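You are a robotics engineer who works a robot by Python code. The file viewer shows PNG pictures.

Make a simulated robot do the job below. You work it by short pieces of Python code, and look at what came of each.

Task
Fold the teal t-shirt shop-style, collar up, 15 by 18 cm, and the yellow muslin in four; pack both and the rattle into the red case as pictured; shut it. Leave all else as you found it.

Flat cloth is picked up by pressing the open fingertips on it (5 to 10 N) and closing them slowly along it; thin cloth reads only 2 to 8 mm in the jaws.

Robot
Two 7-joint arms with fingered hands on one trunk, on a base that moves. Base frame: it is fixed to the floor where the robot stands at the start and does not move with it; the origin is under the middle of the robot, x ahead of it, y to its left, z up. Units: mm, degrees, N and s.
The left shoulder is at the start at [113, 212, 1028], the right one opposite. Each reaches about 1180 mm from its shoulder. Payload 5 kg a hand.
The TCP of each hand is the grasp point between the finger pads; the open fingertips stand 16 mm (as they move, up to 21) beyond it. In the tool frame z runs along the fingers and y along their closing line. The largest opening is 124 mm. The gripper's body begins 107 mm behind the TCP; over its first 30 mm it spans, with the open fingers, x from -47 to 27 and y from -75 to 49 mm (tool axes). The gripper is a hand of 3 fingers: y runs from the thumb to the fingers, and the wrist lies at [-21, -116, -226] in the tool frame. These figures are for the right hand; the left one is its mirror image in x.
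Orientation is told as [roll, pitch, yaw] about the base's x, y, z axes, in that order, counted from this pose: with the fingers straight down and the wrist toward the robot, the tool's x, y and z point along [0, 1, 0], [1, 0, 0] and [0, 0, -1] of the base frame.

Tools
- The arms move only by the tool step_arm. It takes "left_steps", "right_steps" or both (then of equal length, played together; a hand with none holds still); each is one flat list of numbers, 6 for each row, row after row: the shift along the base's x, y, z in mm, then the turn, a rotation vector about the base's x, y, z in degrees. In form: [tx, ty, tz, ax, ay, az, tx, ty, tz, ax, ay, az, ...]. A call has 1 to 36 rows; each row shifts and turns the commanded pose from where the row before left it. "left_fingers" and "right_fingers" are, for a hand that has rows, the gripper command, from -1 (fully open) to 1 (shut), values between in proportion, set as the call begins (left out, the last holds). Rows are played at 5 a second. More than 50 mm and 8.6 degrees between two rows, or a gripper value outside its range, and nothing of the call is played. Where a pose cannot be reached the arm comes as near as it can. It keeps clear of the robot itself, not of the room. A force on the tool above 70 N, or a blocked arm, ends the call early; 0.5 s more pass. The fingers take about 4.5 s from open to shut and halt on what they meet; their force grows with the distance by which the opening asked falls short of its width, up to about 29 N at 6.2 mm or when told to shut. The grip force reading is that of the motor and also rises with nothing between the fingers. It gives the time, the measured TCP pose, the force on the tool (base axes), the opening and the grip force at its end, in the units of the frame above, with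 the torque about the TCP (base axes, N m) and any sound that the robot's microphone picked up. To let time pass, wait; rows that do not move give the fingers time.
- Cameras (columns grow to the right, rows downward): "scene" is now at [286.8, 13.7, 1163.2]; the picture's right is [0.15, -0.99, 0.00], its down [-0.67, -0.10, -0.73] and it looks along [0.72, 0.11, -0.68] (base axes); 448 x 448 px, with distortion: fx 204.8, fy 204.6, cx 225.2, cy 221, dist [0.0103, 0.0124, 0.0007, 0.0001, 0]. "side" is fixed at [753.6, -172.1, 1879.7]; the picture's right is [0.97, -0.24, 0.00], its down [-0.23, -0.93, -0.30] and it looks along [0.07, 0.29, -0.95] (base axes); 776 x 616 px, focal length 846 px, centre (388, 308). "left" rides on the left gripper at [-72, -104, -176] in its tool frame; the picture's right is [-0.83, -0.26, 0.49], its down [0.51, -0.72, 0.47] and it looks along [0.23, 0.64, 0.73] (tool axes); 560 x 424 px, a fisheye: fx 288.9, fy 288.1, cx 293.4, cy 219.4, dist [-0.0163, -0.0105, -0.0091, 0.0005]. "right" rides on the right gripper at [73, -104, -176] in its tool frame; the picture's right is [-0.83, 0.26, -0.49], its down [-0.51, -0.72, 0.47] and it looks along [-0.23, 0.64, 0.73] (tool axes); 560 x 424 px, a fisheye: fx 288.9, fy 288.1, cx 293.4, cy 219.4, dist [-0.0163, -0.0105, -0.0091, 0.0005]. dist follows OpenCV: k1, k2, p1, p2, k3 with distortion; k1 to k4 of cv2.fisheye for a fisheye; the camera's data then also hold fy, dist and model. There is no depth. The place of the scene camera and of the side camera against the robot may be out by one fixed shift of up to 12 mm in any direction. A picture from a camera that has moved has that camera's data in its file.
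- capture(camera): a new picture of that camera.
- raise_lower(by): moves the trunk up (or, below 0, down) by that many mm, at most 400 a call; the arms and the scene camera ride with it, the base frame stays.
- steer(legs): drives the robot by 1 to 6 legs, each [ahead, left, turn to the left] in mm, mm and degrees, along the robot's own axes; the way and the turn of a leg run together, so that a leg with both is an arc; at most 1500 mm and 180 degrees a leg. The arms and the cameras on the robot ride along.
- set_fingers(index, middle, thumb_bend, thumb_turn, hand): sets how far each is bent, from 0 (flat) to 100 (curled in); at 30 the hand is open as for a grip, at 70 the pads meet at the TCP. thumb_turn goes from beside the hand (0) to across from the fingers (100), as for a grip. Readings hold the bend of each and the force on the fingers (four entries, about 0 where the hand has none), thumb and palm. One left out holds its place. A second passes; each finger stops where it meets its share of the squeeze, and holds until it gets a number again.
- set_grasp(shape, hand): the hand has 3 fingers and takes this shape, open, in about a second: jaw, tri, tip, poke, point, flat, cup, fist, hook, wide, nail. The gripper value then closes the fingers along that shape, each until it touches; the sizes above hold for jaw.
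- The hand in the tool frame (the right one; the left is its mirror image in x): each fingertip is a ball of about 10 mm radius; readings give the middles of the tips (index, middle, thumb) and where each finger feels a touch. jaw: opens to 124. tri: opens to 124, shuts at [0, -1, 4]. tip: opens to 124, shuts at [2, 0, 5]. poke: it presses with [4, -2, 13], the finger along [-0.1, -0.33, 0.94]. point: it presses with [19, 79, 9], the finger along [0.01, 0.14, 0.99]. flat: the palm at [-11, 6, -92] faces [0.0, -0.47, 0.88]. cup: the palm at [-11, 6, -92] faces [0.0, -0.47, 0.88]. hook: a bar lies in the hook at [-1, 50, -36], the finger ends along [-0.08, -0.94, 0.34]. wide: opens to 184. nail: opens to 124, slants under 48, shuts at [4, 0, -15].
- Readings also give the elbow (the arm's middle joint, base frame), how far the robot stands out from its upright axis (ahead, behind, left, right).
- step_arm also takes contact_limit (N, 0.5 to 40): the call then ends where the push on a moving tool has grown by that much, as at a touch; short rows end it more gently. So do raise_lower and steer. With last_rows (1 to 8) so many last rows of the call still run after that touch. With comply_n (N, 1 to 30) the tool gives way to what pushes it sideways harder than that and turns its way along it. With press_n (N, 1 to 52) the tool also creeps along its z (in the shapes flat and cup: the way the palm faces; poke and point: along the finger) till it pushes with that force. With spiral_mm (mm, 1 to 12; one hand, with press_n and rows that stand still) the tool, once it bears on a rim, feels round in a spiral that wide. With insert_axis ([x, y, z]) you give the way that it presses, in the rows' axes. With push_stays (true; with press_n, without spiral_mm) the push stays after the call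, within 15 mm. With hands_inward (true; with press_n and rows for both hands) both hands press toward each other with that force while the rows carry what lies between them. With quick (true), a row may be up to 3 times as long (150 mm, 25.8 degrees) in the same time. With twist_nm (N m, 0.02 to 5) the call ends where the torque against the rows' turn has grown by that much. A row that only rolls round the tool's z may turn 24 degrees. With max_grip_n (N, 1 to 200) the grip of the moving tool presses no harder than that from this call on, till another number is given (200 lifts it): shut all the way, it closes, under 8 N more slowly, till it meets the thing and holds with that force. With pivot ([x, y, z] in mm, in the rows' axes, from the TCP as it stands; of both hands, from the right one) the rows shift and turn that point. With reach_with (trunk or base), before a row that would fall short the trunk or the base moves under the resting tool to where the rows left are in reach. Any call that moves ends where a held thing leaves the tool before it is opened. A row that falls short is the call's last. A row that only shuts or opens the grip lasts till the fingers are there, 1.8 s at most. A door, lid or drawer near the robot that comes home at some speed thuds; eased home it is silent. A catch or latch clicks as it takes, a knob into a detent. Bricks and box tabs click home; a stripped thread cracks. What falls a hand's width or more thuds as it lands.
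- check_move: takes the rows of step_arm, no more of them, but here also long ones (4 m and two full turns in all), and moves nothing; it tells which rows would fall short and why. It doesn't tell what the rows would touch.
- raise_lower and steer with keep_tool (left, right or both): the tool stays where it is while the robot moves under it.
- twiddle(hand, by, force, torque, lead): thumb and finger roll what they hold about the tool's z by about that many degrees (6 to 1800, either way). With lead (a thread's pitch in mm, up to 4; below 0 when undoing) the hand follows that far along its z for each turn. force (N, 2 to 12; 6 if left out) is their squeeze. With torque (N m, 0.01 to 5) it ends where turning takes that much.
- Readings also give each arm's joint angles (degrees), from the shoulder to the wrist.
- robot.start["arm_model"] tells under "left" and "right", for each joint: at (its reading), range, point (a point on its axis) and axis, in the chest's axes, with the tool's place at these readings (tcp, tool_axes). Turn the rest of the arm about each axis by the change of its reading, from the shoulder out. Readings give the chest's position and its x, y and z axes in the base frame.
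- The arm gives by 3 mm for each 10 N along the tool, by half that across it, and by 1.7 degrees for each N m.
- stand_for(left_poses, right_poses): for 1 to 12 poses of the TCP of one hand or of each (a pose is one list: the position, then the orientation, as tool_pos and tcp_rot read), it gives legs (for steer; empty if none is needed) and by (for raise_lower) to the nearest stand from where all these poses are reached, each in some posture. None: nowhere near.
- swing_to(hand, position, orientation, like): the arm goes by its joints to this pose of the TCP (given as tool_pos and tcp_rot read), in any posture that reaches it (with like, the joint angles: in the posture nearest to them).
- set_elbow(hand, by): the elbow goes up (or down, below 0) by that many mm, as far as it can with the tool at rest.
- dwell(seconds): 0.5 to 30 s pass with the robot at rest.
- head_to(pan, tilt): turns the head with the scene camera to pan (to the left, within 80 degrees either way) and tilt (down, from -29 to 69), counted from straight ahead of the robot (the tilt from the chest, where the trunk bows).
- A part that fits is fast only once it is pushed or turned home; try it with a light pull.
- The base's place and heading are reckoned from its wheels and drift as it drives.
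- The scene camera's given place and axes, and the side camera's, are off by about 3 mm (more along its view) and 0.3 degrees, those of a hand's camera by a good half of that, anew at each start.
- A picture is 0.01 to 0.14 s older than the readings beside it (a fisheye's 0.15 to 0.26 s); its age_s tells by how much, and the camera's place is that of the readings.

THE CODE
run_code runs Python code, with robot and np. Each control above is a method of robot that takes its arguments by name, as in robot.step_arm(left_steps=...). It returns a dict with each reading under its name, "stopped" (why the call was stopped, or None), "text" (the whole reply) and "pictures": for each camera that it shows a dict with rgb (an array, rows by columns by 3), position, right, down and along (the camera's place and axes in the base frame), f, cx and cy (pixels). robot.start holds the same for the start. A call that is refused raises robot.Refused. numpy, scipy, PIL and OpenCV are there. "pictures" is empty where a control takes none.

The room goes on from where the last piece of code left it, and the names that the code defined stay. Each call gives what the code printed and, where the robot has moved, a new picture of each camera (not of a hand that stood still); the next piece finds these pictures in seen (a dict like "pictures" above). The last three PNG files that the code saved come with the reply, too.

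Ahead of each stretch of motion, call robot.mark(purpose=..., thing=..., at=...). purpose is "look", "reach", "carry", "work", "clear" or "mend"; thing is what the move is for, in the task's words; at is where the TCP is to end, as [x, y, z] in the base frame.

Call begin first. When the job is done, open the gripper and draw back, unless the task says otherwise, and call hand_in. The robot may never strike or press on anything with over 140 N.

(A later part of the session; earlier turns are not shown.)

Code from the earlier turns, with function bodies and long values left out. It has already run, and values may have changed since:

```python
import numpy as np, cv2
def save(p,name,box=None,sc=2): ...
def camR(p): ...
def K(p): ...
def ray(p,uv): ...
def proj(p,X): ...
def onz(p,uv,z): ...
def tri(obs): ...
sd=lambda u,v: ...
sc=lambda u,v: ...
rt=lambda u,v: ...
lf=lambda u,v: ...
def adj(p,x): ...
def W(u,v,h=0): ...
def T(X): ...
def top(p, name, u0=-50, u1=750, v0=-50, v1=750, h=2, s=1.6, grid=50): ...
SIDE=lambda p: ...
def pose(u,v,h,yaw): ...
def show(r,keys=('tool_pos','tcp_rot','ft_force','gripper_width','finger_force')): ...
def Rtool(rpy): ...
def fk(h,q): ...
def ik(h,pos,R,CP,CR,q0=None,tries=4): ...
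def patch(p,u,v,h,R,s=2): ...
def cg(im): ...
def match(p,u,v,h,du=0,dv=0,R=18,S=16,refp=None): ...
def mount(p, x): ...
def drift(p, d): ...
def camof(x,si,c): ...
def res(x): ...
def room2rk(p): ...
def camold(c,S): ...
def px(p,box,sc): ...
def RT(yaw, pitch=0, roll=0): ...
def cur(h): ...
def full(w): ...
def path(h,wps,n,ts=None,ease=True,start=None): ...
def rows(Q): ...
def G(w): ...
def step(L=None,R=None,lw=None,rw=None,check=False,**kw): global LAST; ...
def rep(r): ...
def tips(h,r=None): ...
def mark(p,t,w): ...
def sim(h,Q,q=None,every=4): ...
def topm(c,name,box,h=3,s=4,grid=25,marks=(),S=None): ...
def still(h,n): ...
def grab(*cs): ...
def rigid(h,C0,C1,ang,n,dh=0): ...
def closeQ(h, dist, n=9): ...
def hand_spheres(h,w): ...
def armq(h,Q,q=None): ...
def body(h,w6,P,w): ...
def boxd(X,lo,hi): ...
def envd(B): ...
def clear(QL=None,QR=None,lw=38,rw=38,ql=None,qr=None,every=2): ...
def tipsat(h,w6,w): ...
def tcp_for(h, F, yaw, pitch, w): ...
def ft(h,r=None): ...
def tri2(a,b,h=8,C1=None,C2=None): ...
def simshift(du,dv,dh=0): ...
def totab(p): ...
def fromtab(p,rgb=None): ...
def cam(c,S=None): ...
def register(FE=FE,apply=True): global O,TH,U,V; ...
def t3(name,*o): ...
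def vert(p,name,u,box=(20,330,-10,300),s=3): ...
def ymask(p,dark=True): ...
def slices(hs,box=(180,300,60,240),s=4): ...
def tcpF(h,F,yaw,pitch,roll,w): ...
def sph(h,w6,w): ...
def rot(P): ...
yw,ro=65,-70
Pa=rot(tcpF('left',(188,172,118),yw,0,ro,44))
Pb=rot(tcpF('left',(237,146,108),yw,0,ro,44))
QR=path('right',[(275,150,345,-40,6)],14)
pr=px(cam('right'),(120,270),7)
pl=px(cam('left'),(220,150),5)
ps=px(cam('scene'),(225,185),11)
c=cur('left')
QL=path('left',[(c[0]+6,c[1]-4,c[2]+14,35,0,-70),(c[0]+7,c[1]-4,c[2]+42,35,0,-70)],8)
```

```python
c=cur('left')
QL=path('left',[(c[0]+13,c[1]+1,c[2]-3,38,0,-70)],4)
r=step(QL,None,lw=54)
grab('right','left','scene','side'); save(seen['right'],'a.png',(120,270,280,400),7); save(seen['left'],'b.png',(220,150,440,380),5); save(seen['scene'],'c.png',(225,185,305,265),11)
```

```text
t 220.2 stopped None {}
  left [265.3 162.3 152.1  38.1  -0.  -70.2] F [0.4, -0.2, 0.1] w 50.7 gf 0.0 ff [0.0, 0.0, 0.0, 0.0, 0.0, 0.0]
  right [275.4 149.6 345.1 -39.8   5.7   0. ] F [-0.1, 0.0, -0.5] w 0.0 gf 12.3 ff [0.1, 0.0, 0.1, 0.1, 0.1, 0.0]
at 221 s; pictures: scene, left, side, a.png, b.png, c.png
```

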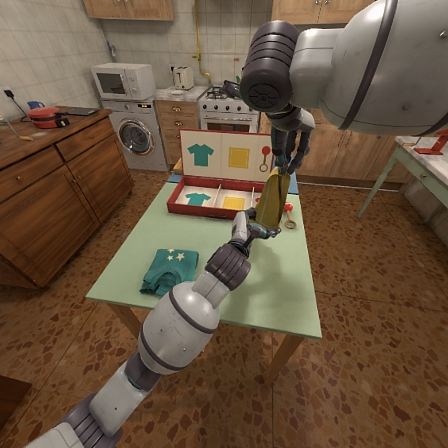

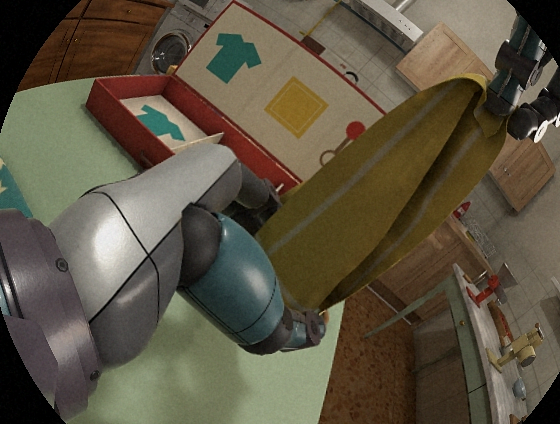

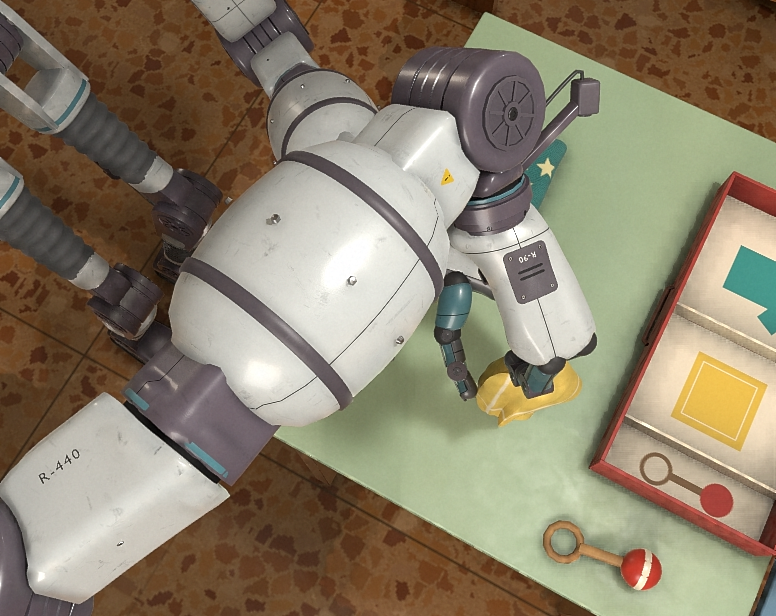

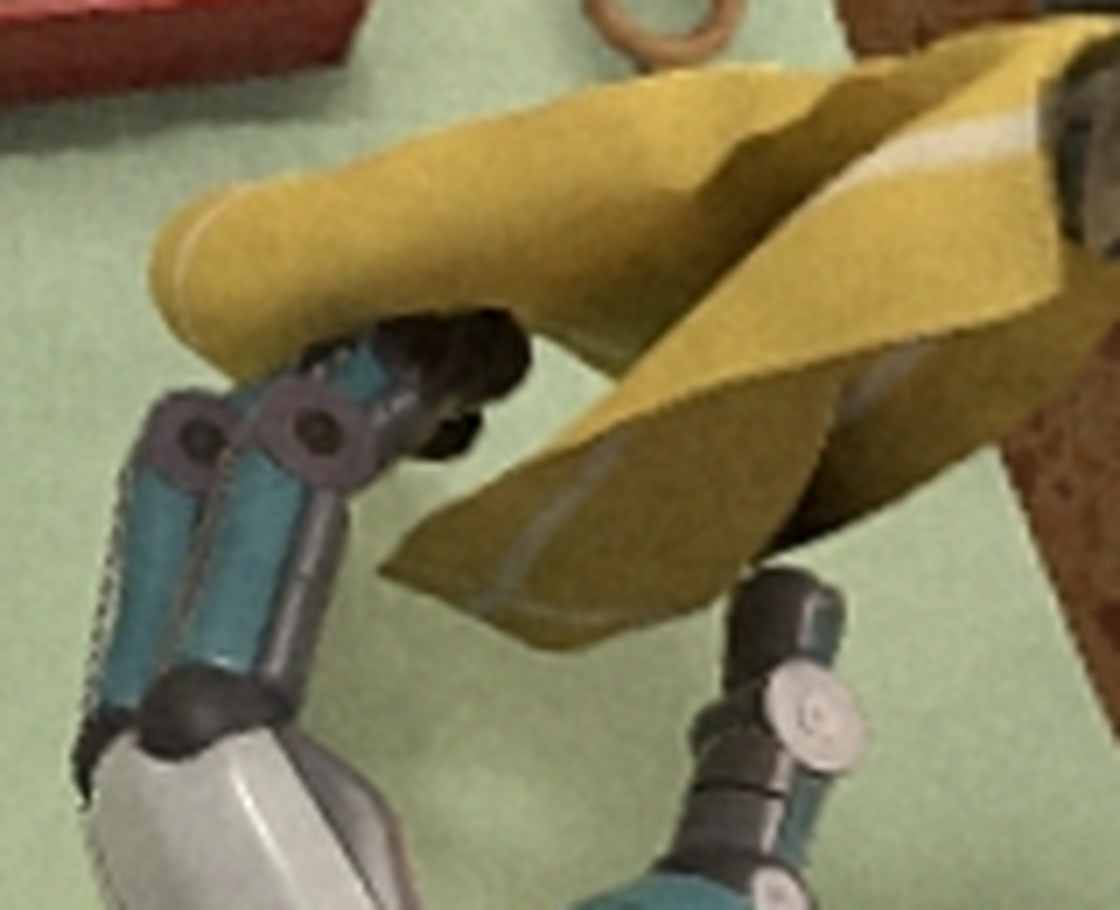

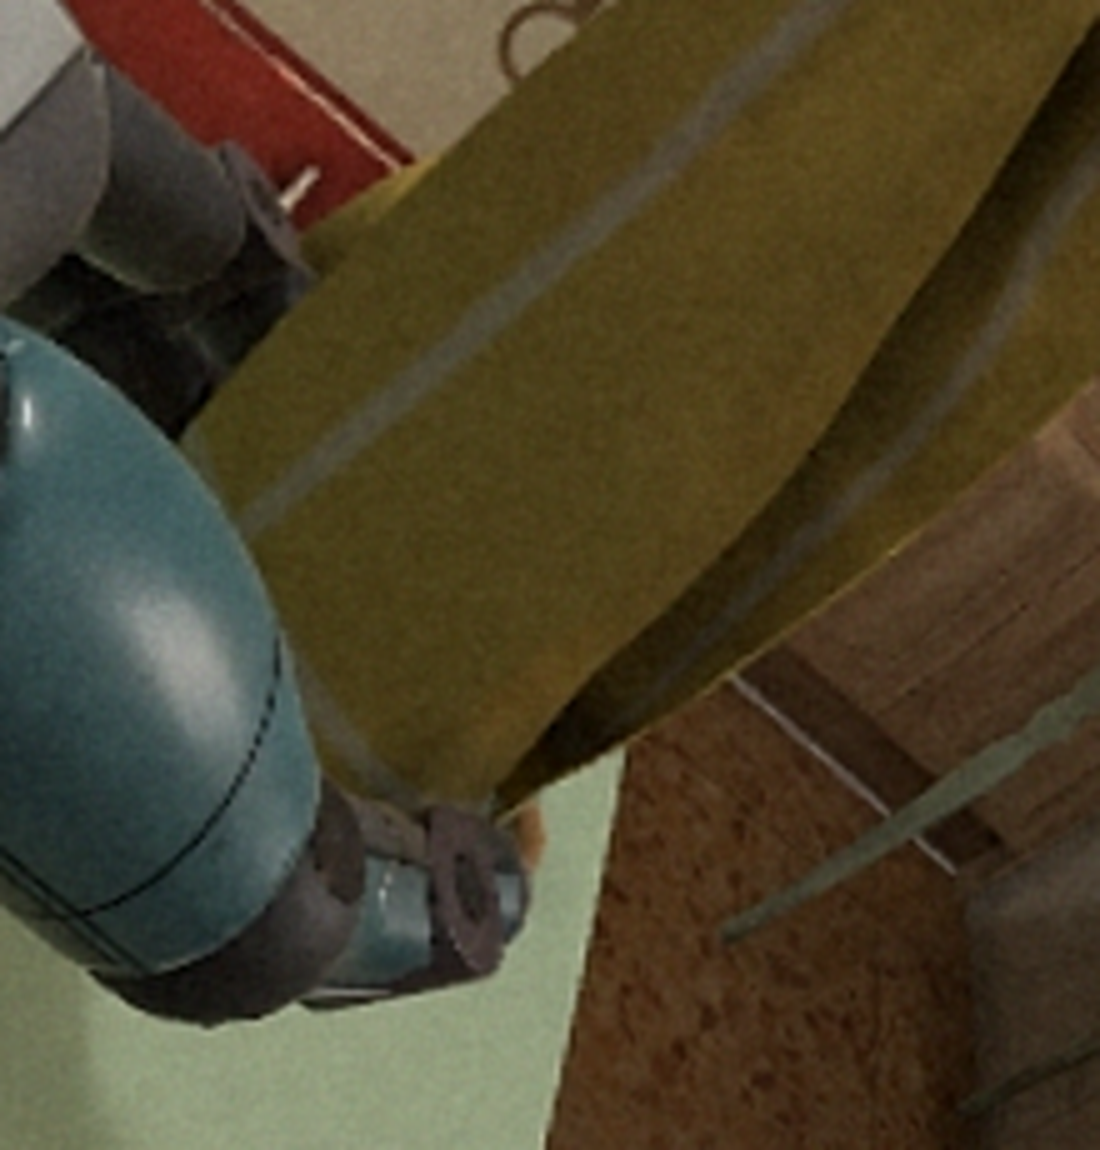

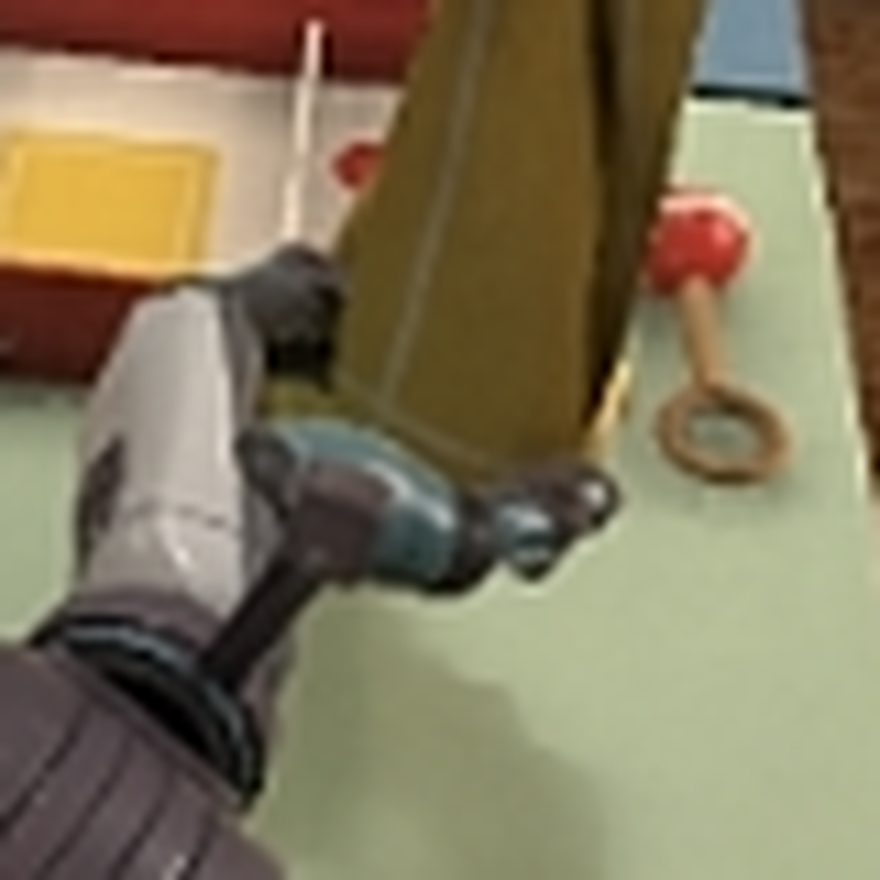

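```python
pr=px(cam('right'),(120,270),7); pl=px(cam('left'),(220,150),5); ps=px(cam('scene'),(225,185),11)
t3('cross',pr(490,603),pl(240,535),ps(385,408)); t3('stubBC',pr(392,567),pl(187,437),ps(330,375)); t3('CD 30',pr(620,625),pl(350,752),ps(480,468)); t3('stripe up',pr(612,455),pl(640,195),ps(445,175)); print(tips('left').round(0),cur('left'))
```

```text
cross [255. 192. 158.] [array([ 1.3, -0.3]), array([-4. , -2.6]), array([0.5, 0. ])]
stubBC [265. 207. 158.] [array([ 1.2, -0.5]), array([-4.5, -4.3]), array([0.9, 0.3])]
CD 30 [245. 163. 147.] [array([ 3.9, -0.6]), array([-7.8, -4.6]), array([ 0.4, -0. ])]
stripe up [267. 185. 231.] [array([ 1.7, -1.4]), array([-1.9, -5.9]), array([0.3, 1.1])]
[[301. 179. 158.]
 [293. 186. 135.]
 [238. 137. 151.]] [265.3 162.3 152.1  38.1  -0.  -70.2]
at 221 s; pictures: none, as the robot has not moved
```

```python
mark('reach','yellow muslin corner',(255,187,160))
r=step(path('left',[(256,187,160,10,0,-70)],6),None,lw=36)
r=step(still('left',7),None,lw=0,max_grip_n=14)
grab('right','left','scene','side'); save(seen['right'],'a.png',(120,270,280,400),7); save(seen['left'],'b.png',(220,150,440,380),5); save(seen['scene'],'c.png',(225,185,305,265),11)
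```

```text
t 222.9 stopped None {}
  left [255.4 186.3 159.5  10.   -0.  -69.9] F [-0.2, -0.2, 0.1] w 26.2 gf 1.3 ff [0.1, 0.1, 0.0, 0.0, 0.1, 0.0]
  right [275.6 149.8 344.6 -39.8   5.7   0. ] F [-0.1, 0.1, -0.4] w 0.0 gf 11.7 ff [0.0, 0.0, 0.0, 0.1, 0.0, 0.1]
t 225.1 stopped None {}
  left [255.2 186.3 159.4  10.   -0.  -69.9] F [0.0, 0.0, -0.5] w 7.5 gf 14.5 ff [0.0, 0.0, 0.0, 0.0, 0.1, 0.0]
  right [275.5 149.7 345.  -39.8   5.7   0. ] F [-0.1, -0.1, -0.6] w 0.0 gf 11.7 ff [0.1, 0.0, 0.0, 0.1, 0.1, 0.0]
at 226 s; pictures: scene, left, side, a.png, b.png, c.png
```

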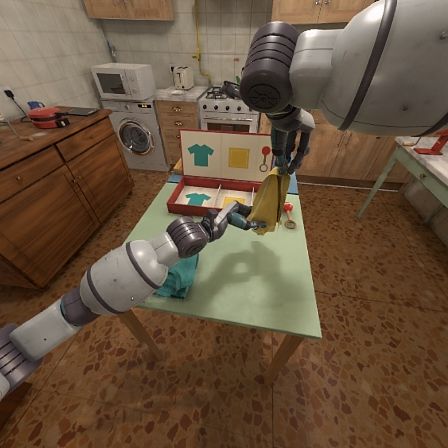

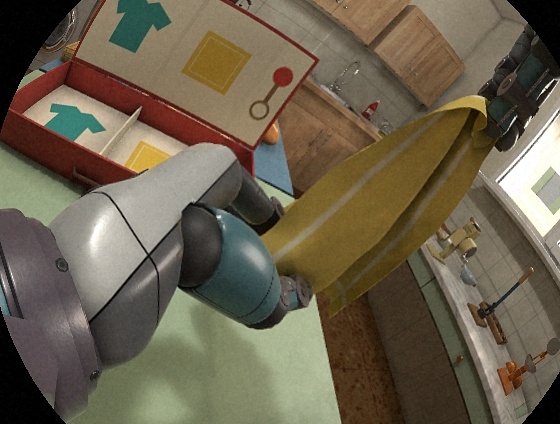

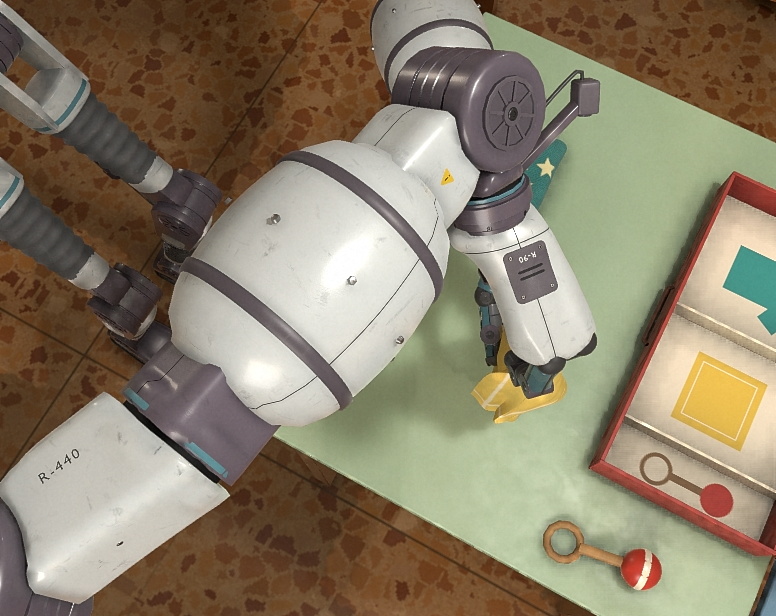

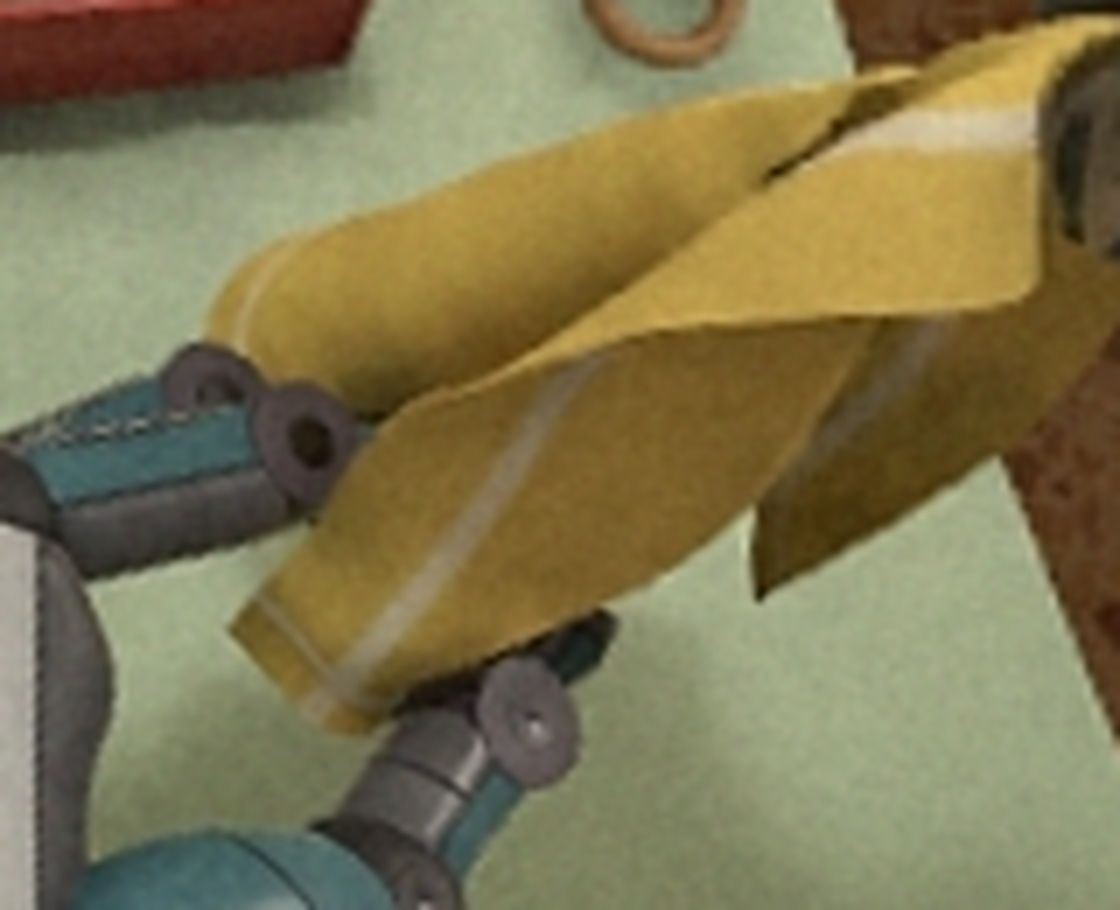

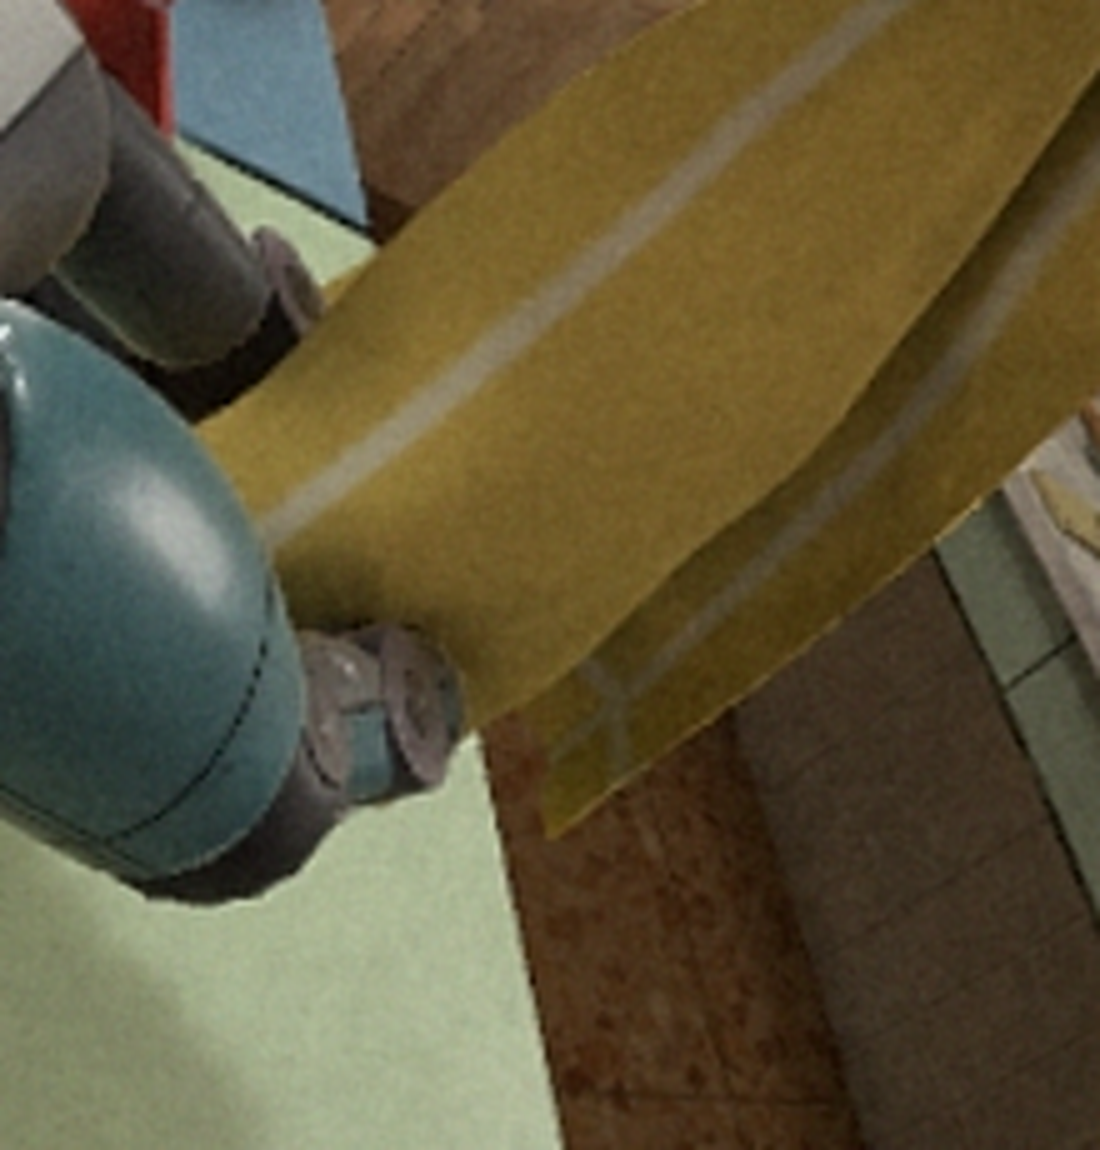

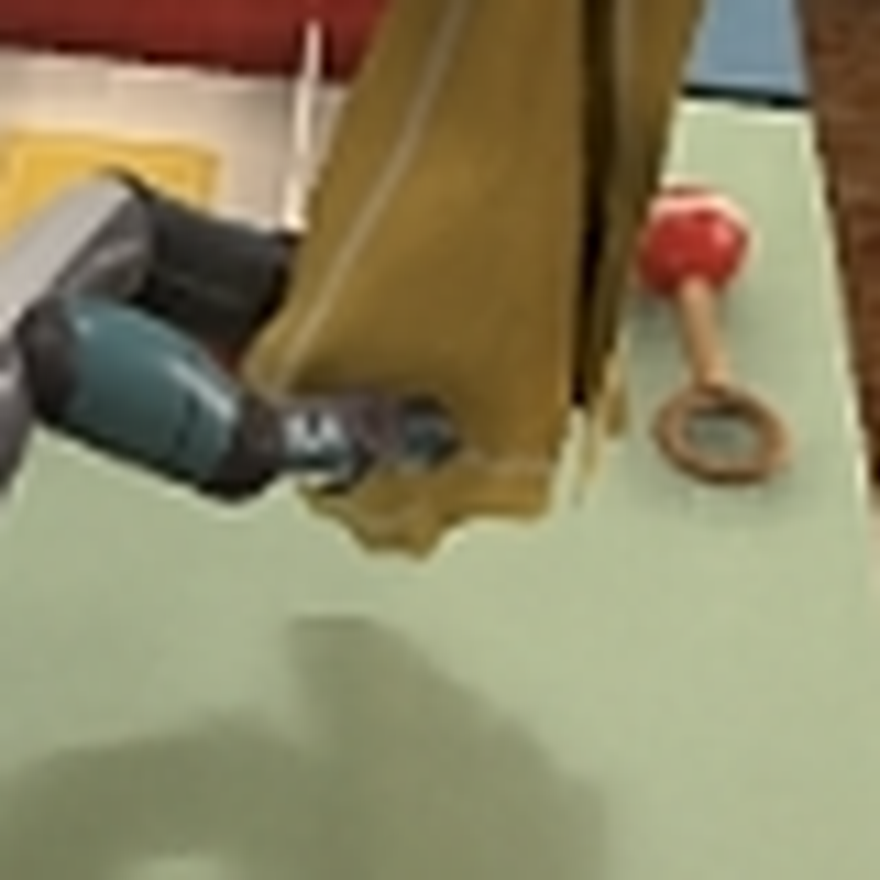

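```python
n=22
cl=cur('left'); cr=cur('right'); m0=(cl[:3]+cr[:3])/2; m1=np.array([205,165,266.]); d0=cl[:3]-cr[:3]; L0_=np.linalg.norm(d0); a0=np.arctan2(d0[2],d0[1]); print(L0_,np.degrees(a0))
t=np.arange(n+1)/n; t=0.5*t+0.25*(1-np.cos(np.pi*t)); QL=[];QR=[]
for s in t:
    a=a0*(1-s); Ls=L0_+(184-L0_)*min(1,3*s); du=d0[0]*(1-s); Lp=np.sqrt(Ls**2-du**2); d=np.array([du,Lp*np.cos(a),Lp*np.sin(a)]); m=m0+(m1-m0)*s+np.array([0,0,8*np.sin(np.pi*s)])
    sy=min(1,s*1.35)
    QL.append(np.r_[m+d/2,cl[3]+(-14-cl[3])*s,cl[4]+(8-cl[4])*s,cl[5]*(1-s)]); QR.append(np.r_[m-d/2,cr[3]+(14-cr[3])*sy,cr[4]+(2-cr[4])*s,0])
QL=np.array(QL);QR=np.array(QR); step(QL,QR,check=True); print(clear(QL,QR,7,0))
```

```text
190.2628970661385 -78.83226726451815
left_steps 22 8.5 4.2
right_steps 22 8.1 4.2
every row is in reach
{'hands': (48, (17, 17), 22)}
(array([ 92.2,  41.6, -61.1, 127.9,  43. , -88.5,  58.7]), array([123.7,  56.8, -95. , 127.1,  59.6, -68.8,  64.1]))
at 228 s; pictures: scene, side
```

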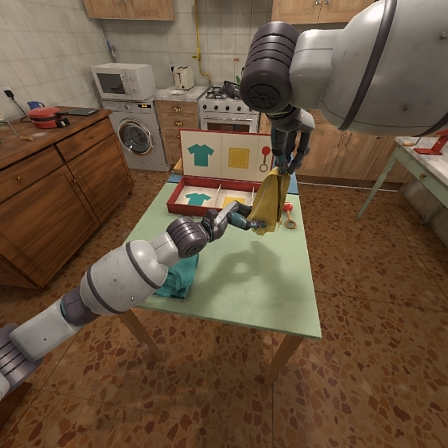

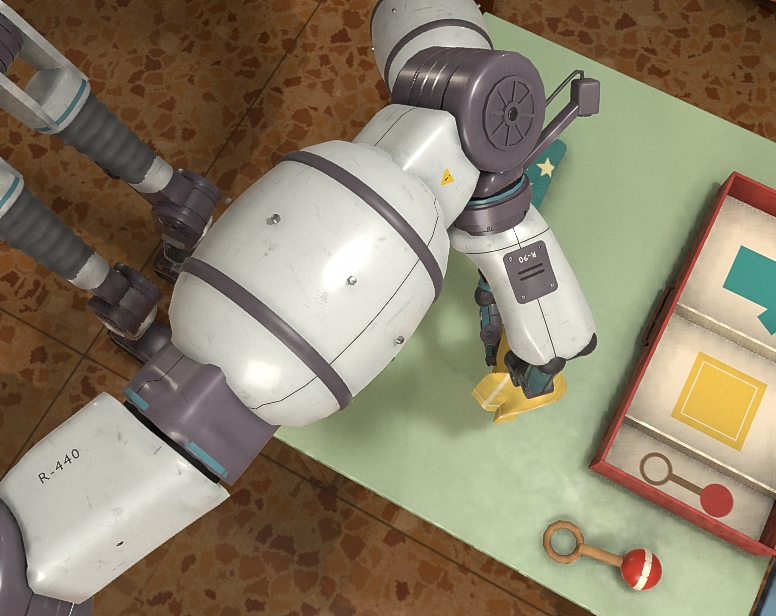

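```python
mark('work','yellow muslin',QR[-1][:3])
r=step(QL,QR)
grab('right','left','scene','side'); save(seen['right'],'a.png',(30,150,380,424),3); save(seen['left'],'b.png',(200,150,560,424),3); vert(cam('scene'),'c.png',205)
```

```text
t 233.1 stopped None {}
  left [205.  257.7 266.5 -13.9   7.9   0.1] F [0.1, -0.1, -0.7] w 3.1 gf 14.4 ff [0.1, 0.0, 0.0, 0.0, 0.1, 0.1]
  right [204.7  73.4 266.   13.8   2.4  -0.1] F [0.1, 0.0, -0.2] w 0.0 gf 11.7 ff [0.1, 0.0, 0.0, 0.1, 0.0, 0.0]
at 234 s; pictures: scene, right, left, side, a.png, b.png, c.png
```

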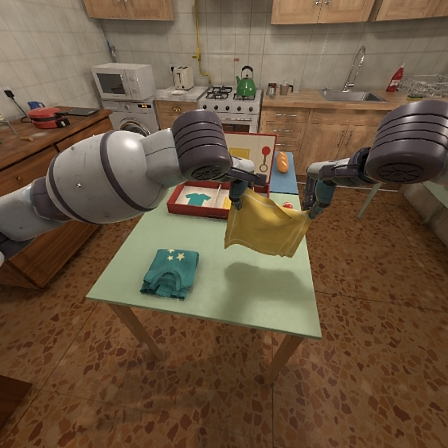

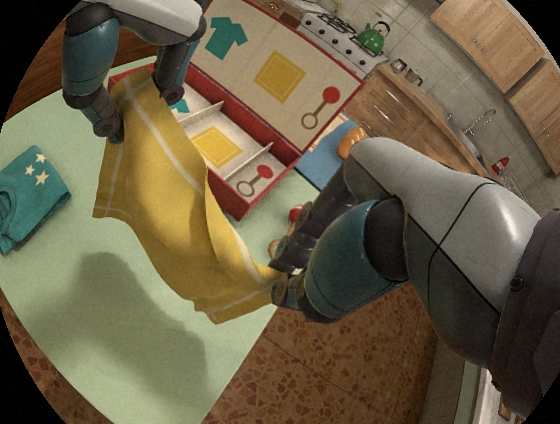

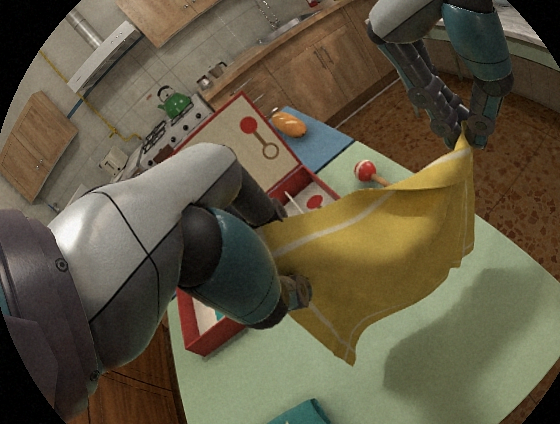

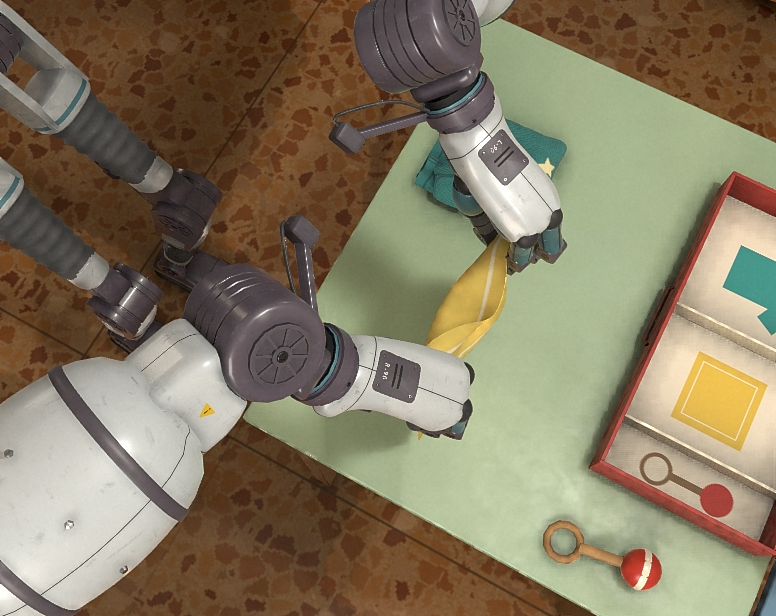

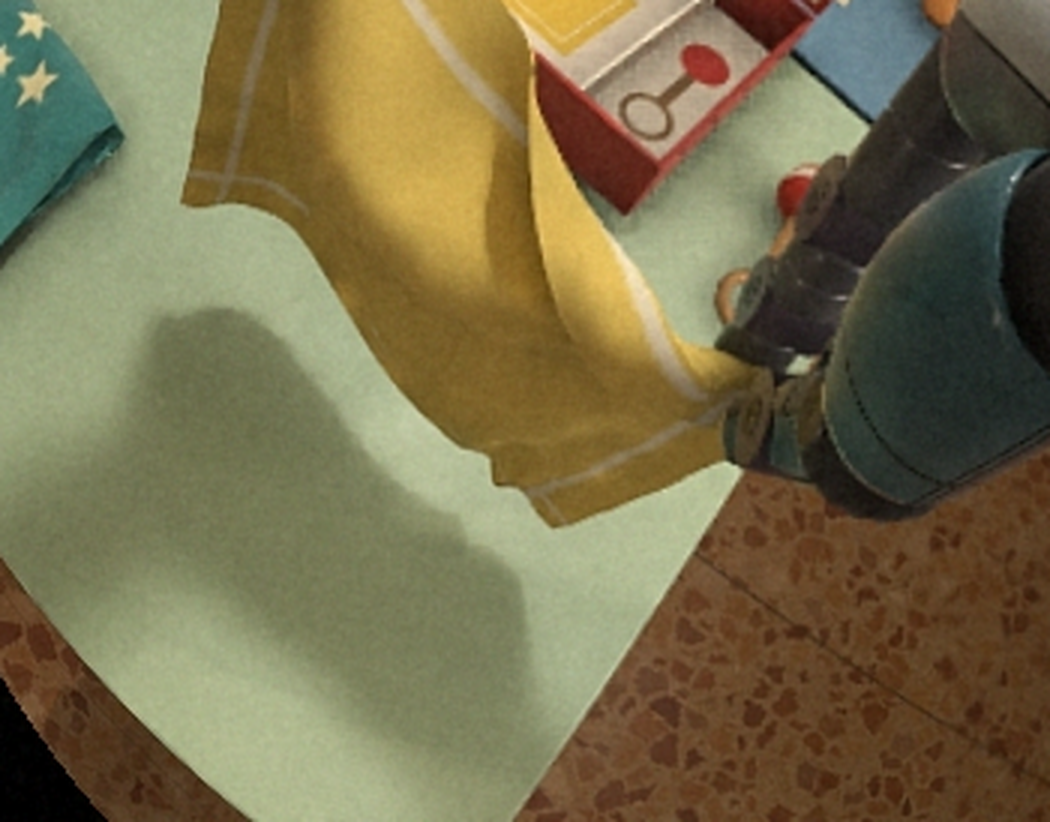

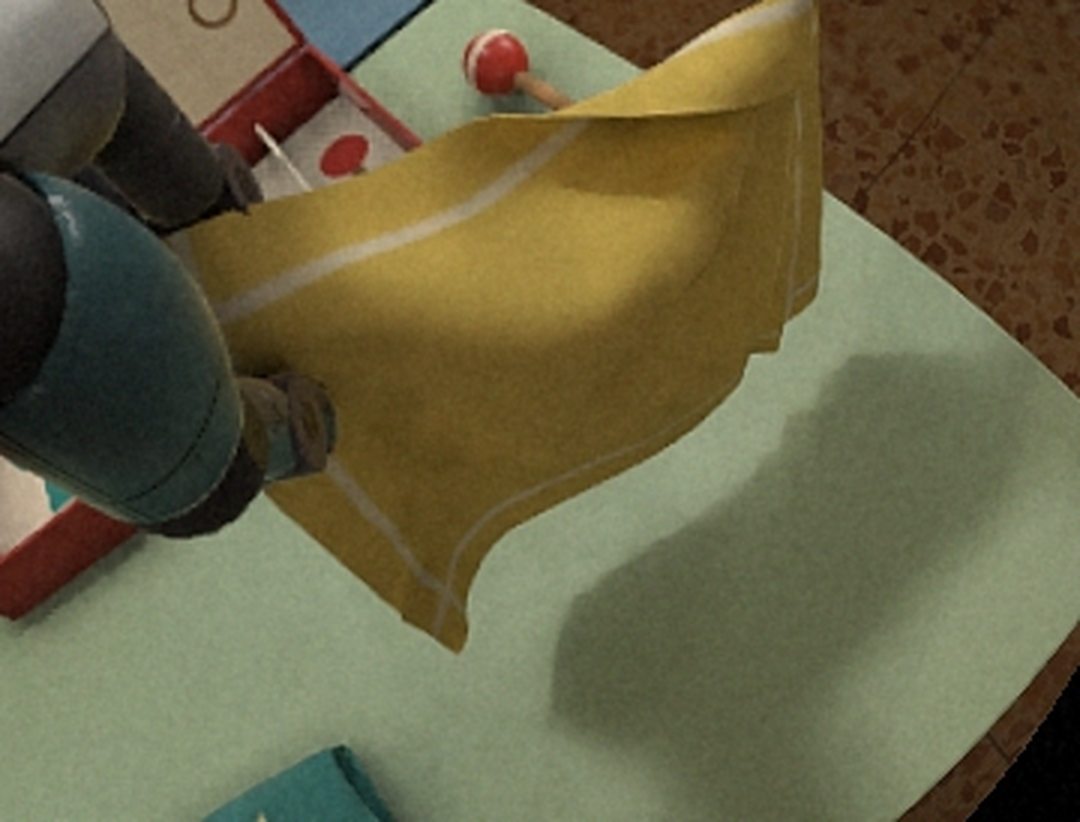

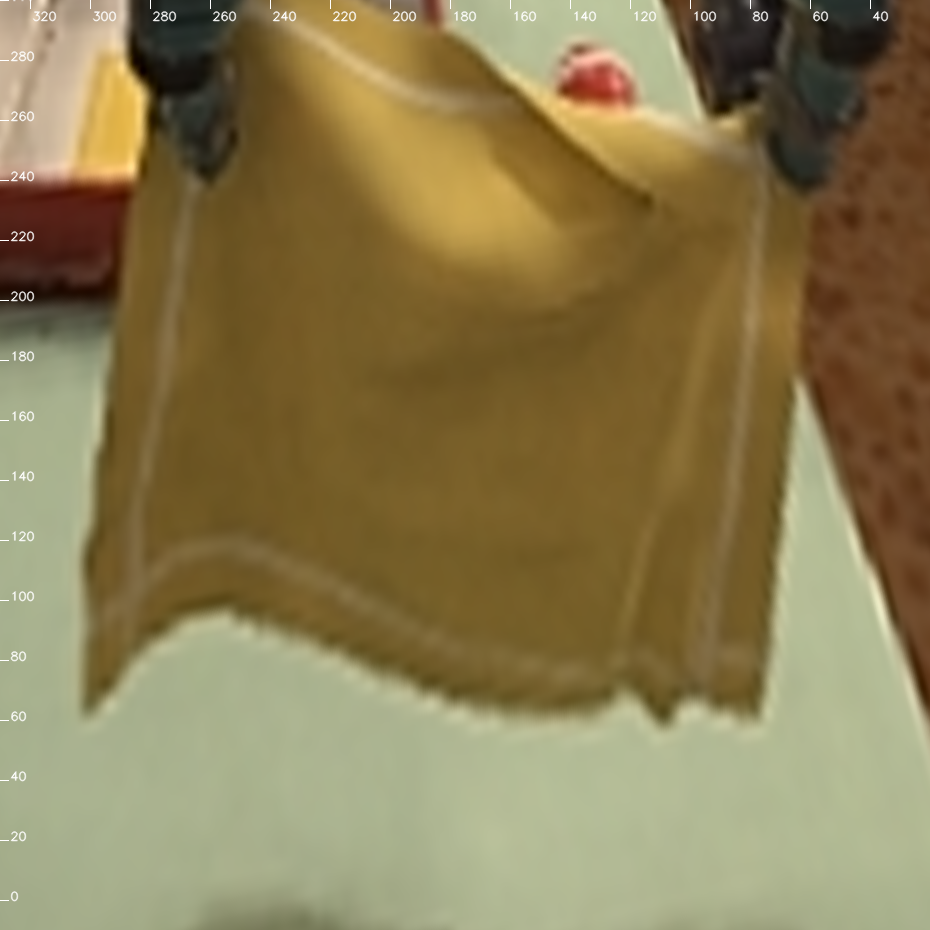

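```python
pr=px(cam('right'),(30,150),3); pl=px(cam('left'),(200,150),3)
t3('D',pr(182,203),pl(460,653)); t3('D cross',pr(230,180),pl(447,592)); t3('A',pr(553,528),pl(815,303)); t3('A notch',pr(495,485),pl(778,350))
save(seen['right'],'a.png',(60,40,300,260),4)
pr2=px(cam('right'),(0,0),1); 
def both(prof,n,dl=(0,0,0),ts=None,ease=True,yl=-12,yr=12,vl=259,vr=74):
    QL=path('left',[(u+dl[0],vl,h+dl[2],yl,p) for u,h,p in prof],n,ts=ts,ease=ease); QR=path('right',[(u,vr,h,yr,p*0.0+2) for u,h,p in prof],n,ts=ts,ease=ease); return QL,QR
QL,QR=both([(200,235,4),(225,200,0),(285,165,-4),(345,125,-4)],22,dl=(0,0,-16),vl=257,yl=-13,yr=13)
step(QL,QR,check=True); print(clear(QL,QR,3,0)); print(np.linalg.norm(QL[:,:3]-QR[:,:3],axis=1).round())
```

```text
D [189. 302.  74.] [array([-0. ,  0.1]), array([-0.1, -0.1])]
D cross [211. 290.  87.] [array([ 0.1, -0.1]), array([0.1, 0.1])]
A [217.  73.  36.] [array([ 0.4, -0.8]), array([0.7, 0.5])]
A notch [209. 108.  49.] [array([ 0.2, -0.3]), array([0.3, 0.2])]
left_steps 22 13.9 1.2
right_steps 22 13.0 0.3
every row is in reach
{'hands': (33, (17, 17), 12)}
(array([ 89. ,  32.4, -67.2,  97.1,  45.1, -75.8,  45.3]), array([ 113.9,   46.6, -101.2,  103.9,   51.5,  -53.8,   60.4]))
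[184. 184. 184. 183. 183. 183. 183. 183. 183. 183. 184. 184. 184. 184. 184. 184. 184. 184. 184. 184. 184. 184. 184.]
at 237 s; pictures: scene, side, a.png
```

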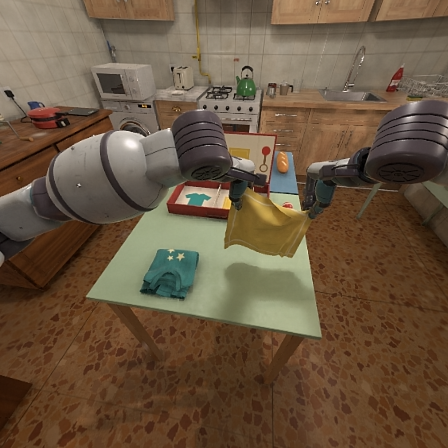

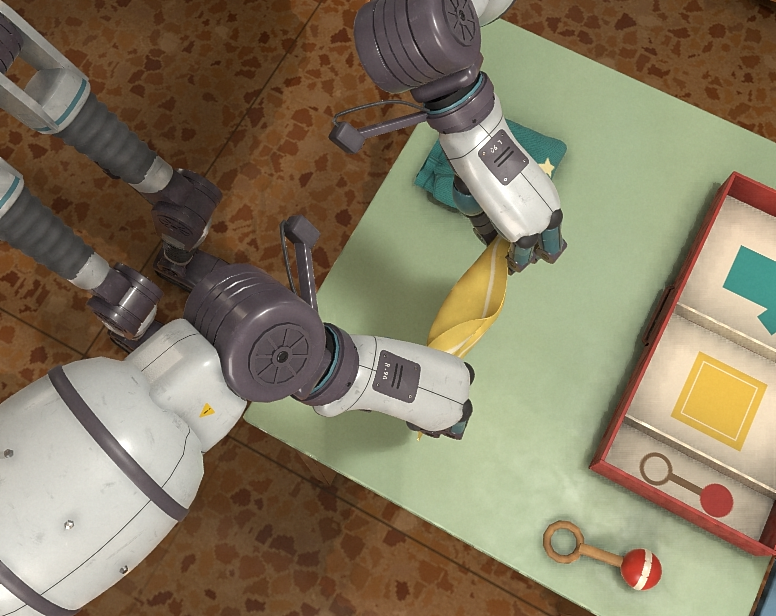

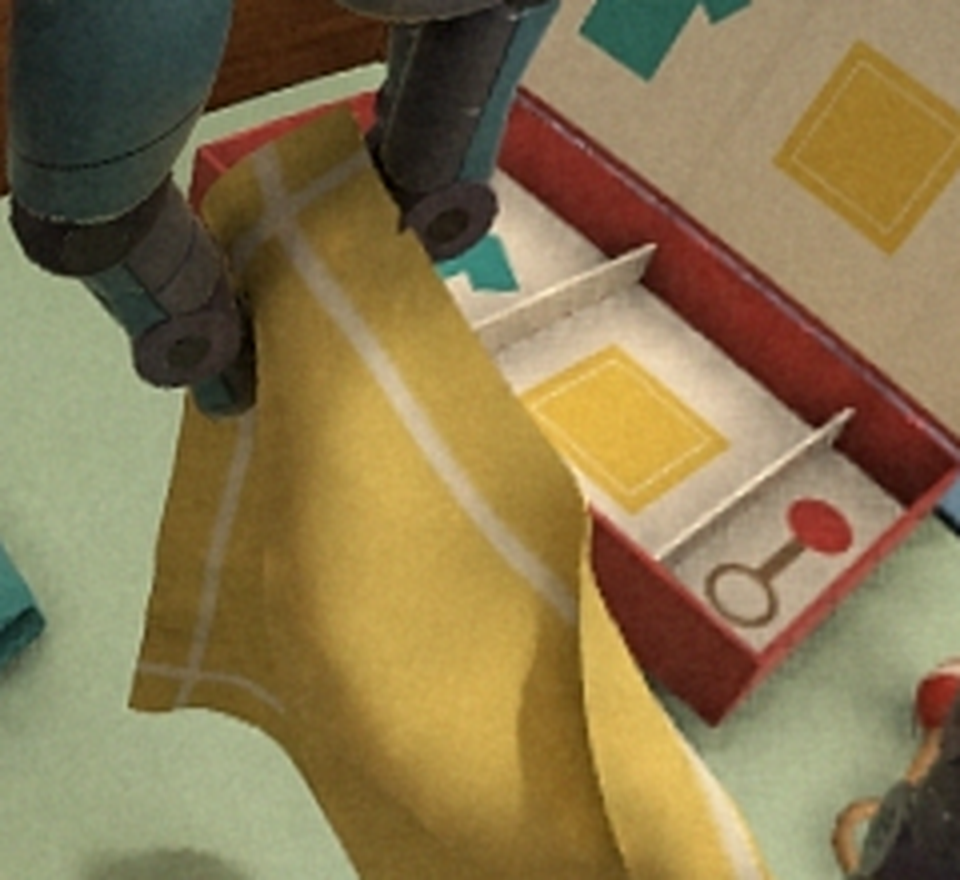

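```python
QL=path('left',[(200,256,212,-14,4),(228,255,174,-14,0),(285,255,134,-14,-3),(338,255,98,-14,-3)],20)
QR=path('right',[(200,74,243,14,2),(228,74,207,14,2),(285,74,167,14,2),(338,74,131,14,2)],20,ts=None)
print(clear(QL,QR,3,0)); print(np.linalg.norm(QL[:,:3]-QR[:,:3],axis=1).round())
ts=np.array([.2,.45,.73,1]); 
QL=path('left',[(200,256,216,-14,4),(228,255,174,-14,0),(285,255,134,-14,-3),(338,255,98,-14,-3)],20,ts=ts)
QR=path('right',[(200,74,243,14,2),(228,74,207,14,2),(285,74,167,14,2),(338,74,131,14,2)],20,ts=ts)
print(clear(QL,QR,3,0)); print(np.linalg.norm(QL[:,:3]-QR[:,:3],axis=1).round())
mark('work','yellow muslin',QR[-1][:3])
r=step(QL,QR)
grab('right','left','scene','side'); save(seen['right'],'a.png',(30,100,380,424),3); topm('scene','b.png',(140,400,20,340),h=2,s=3,grid=20); topm('side','c.png',(140,400,20,340),h=2,s=3,grid=20)
```

```text
{'hands': (37, (17, 17), 12), 'Lwalls': (57, 6, 20)}
(array([ 87.9,  33.1, -67.7,  98.4,  43.8, -74.3,  45.6]), array([ 114.3,   47.3, -101. ,  105.1,   52. ,  -53.9,   59.5]))
[184. 184. 183. 183. 183. 183. 183. 183. 183. 183. 183. 183. 183. 183. 183. 183. 183. 184. 184. 184. 184.]
{'hands': (39, (17, 17), 14), 'Lwalls': (57, 6, 20)}
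(array([ 87.9,  33.1, -67.7,  98.4,  43.8, -74.3,  45.6]), array([ 114.3,   47.3, -101. ,  105.1,   52. ,  -53.9,   59.5]))
[184. 184. 184. 184. 184. 184. 184. 184. 184. 184. 184. 184. 184. 184. 184. 184. 184. 184. 184. 184. 184.]
t 241.5 stopped None {}
  left [338.4 254.6  97.9 -14.   -2.8  -0.3] F [-0.2, 0.0, -0.4] w 3.1 gf 14.1 ff [0.0, 0.0, 0.0, 0.0, 0.0, 0.0]
  right [337.9  73.6 131.2  13.9   1.8  -0.2] F [-0.1, 0.0, 0.0] w 0.0 gf 11.8 ff [0.1, 0.0, 0.1, 0.0, 0.1, 0.0]
at 242 s; pictures: scene, right, left, side, a.png, b.png, c.png
```

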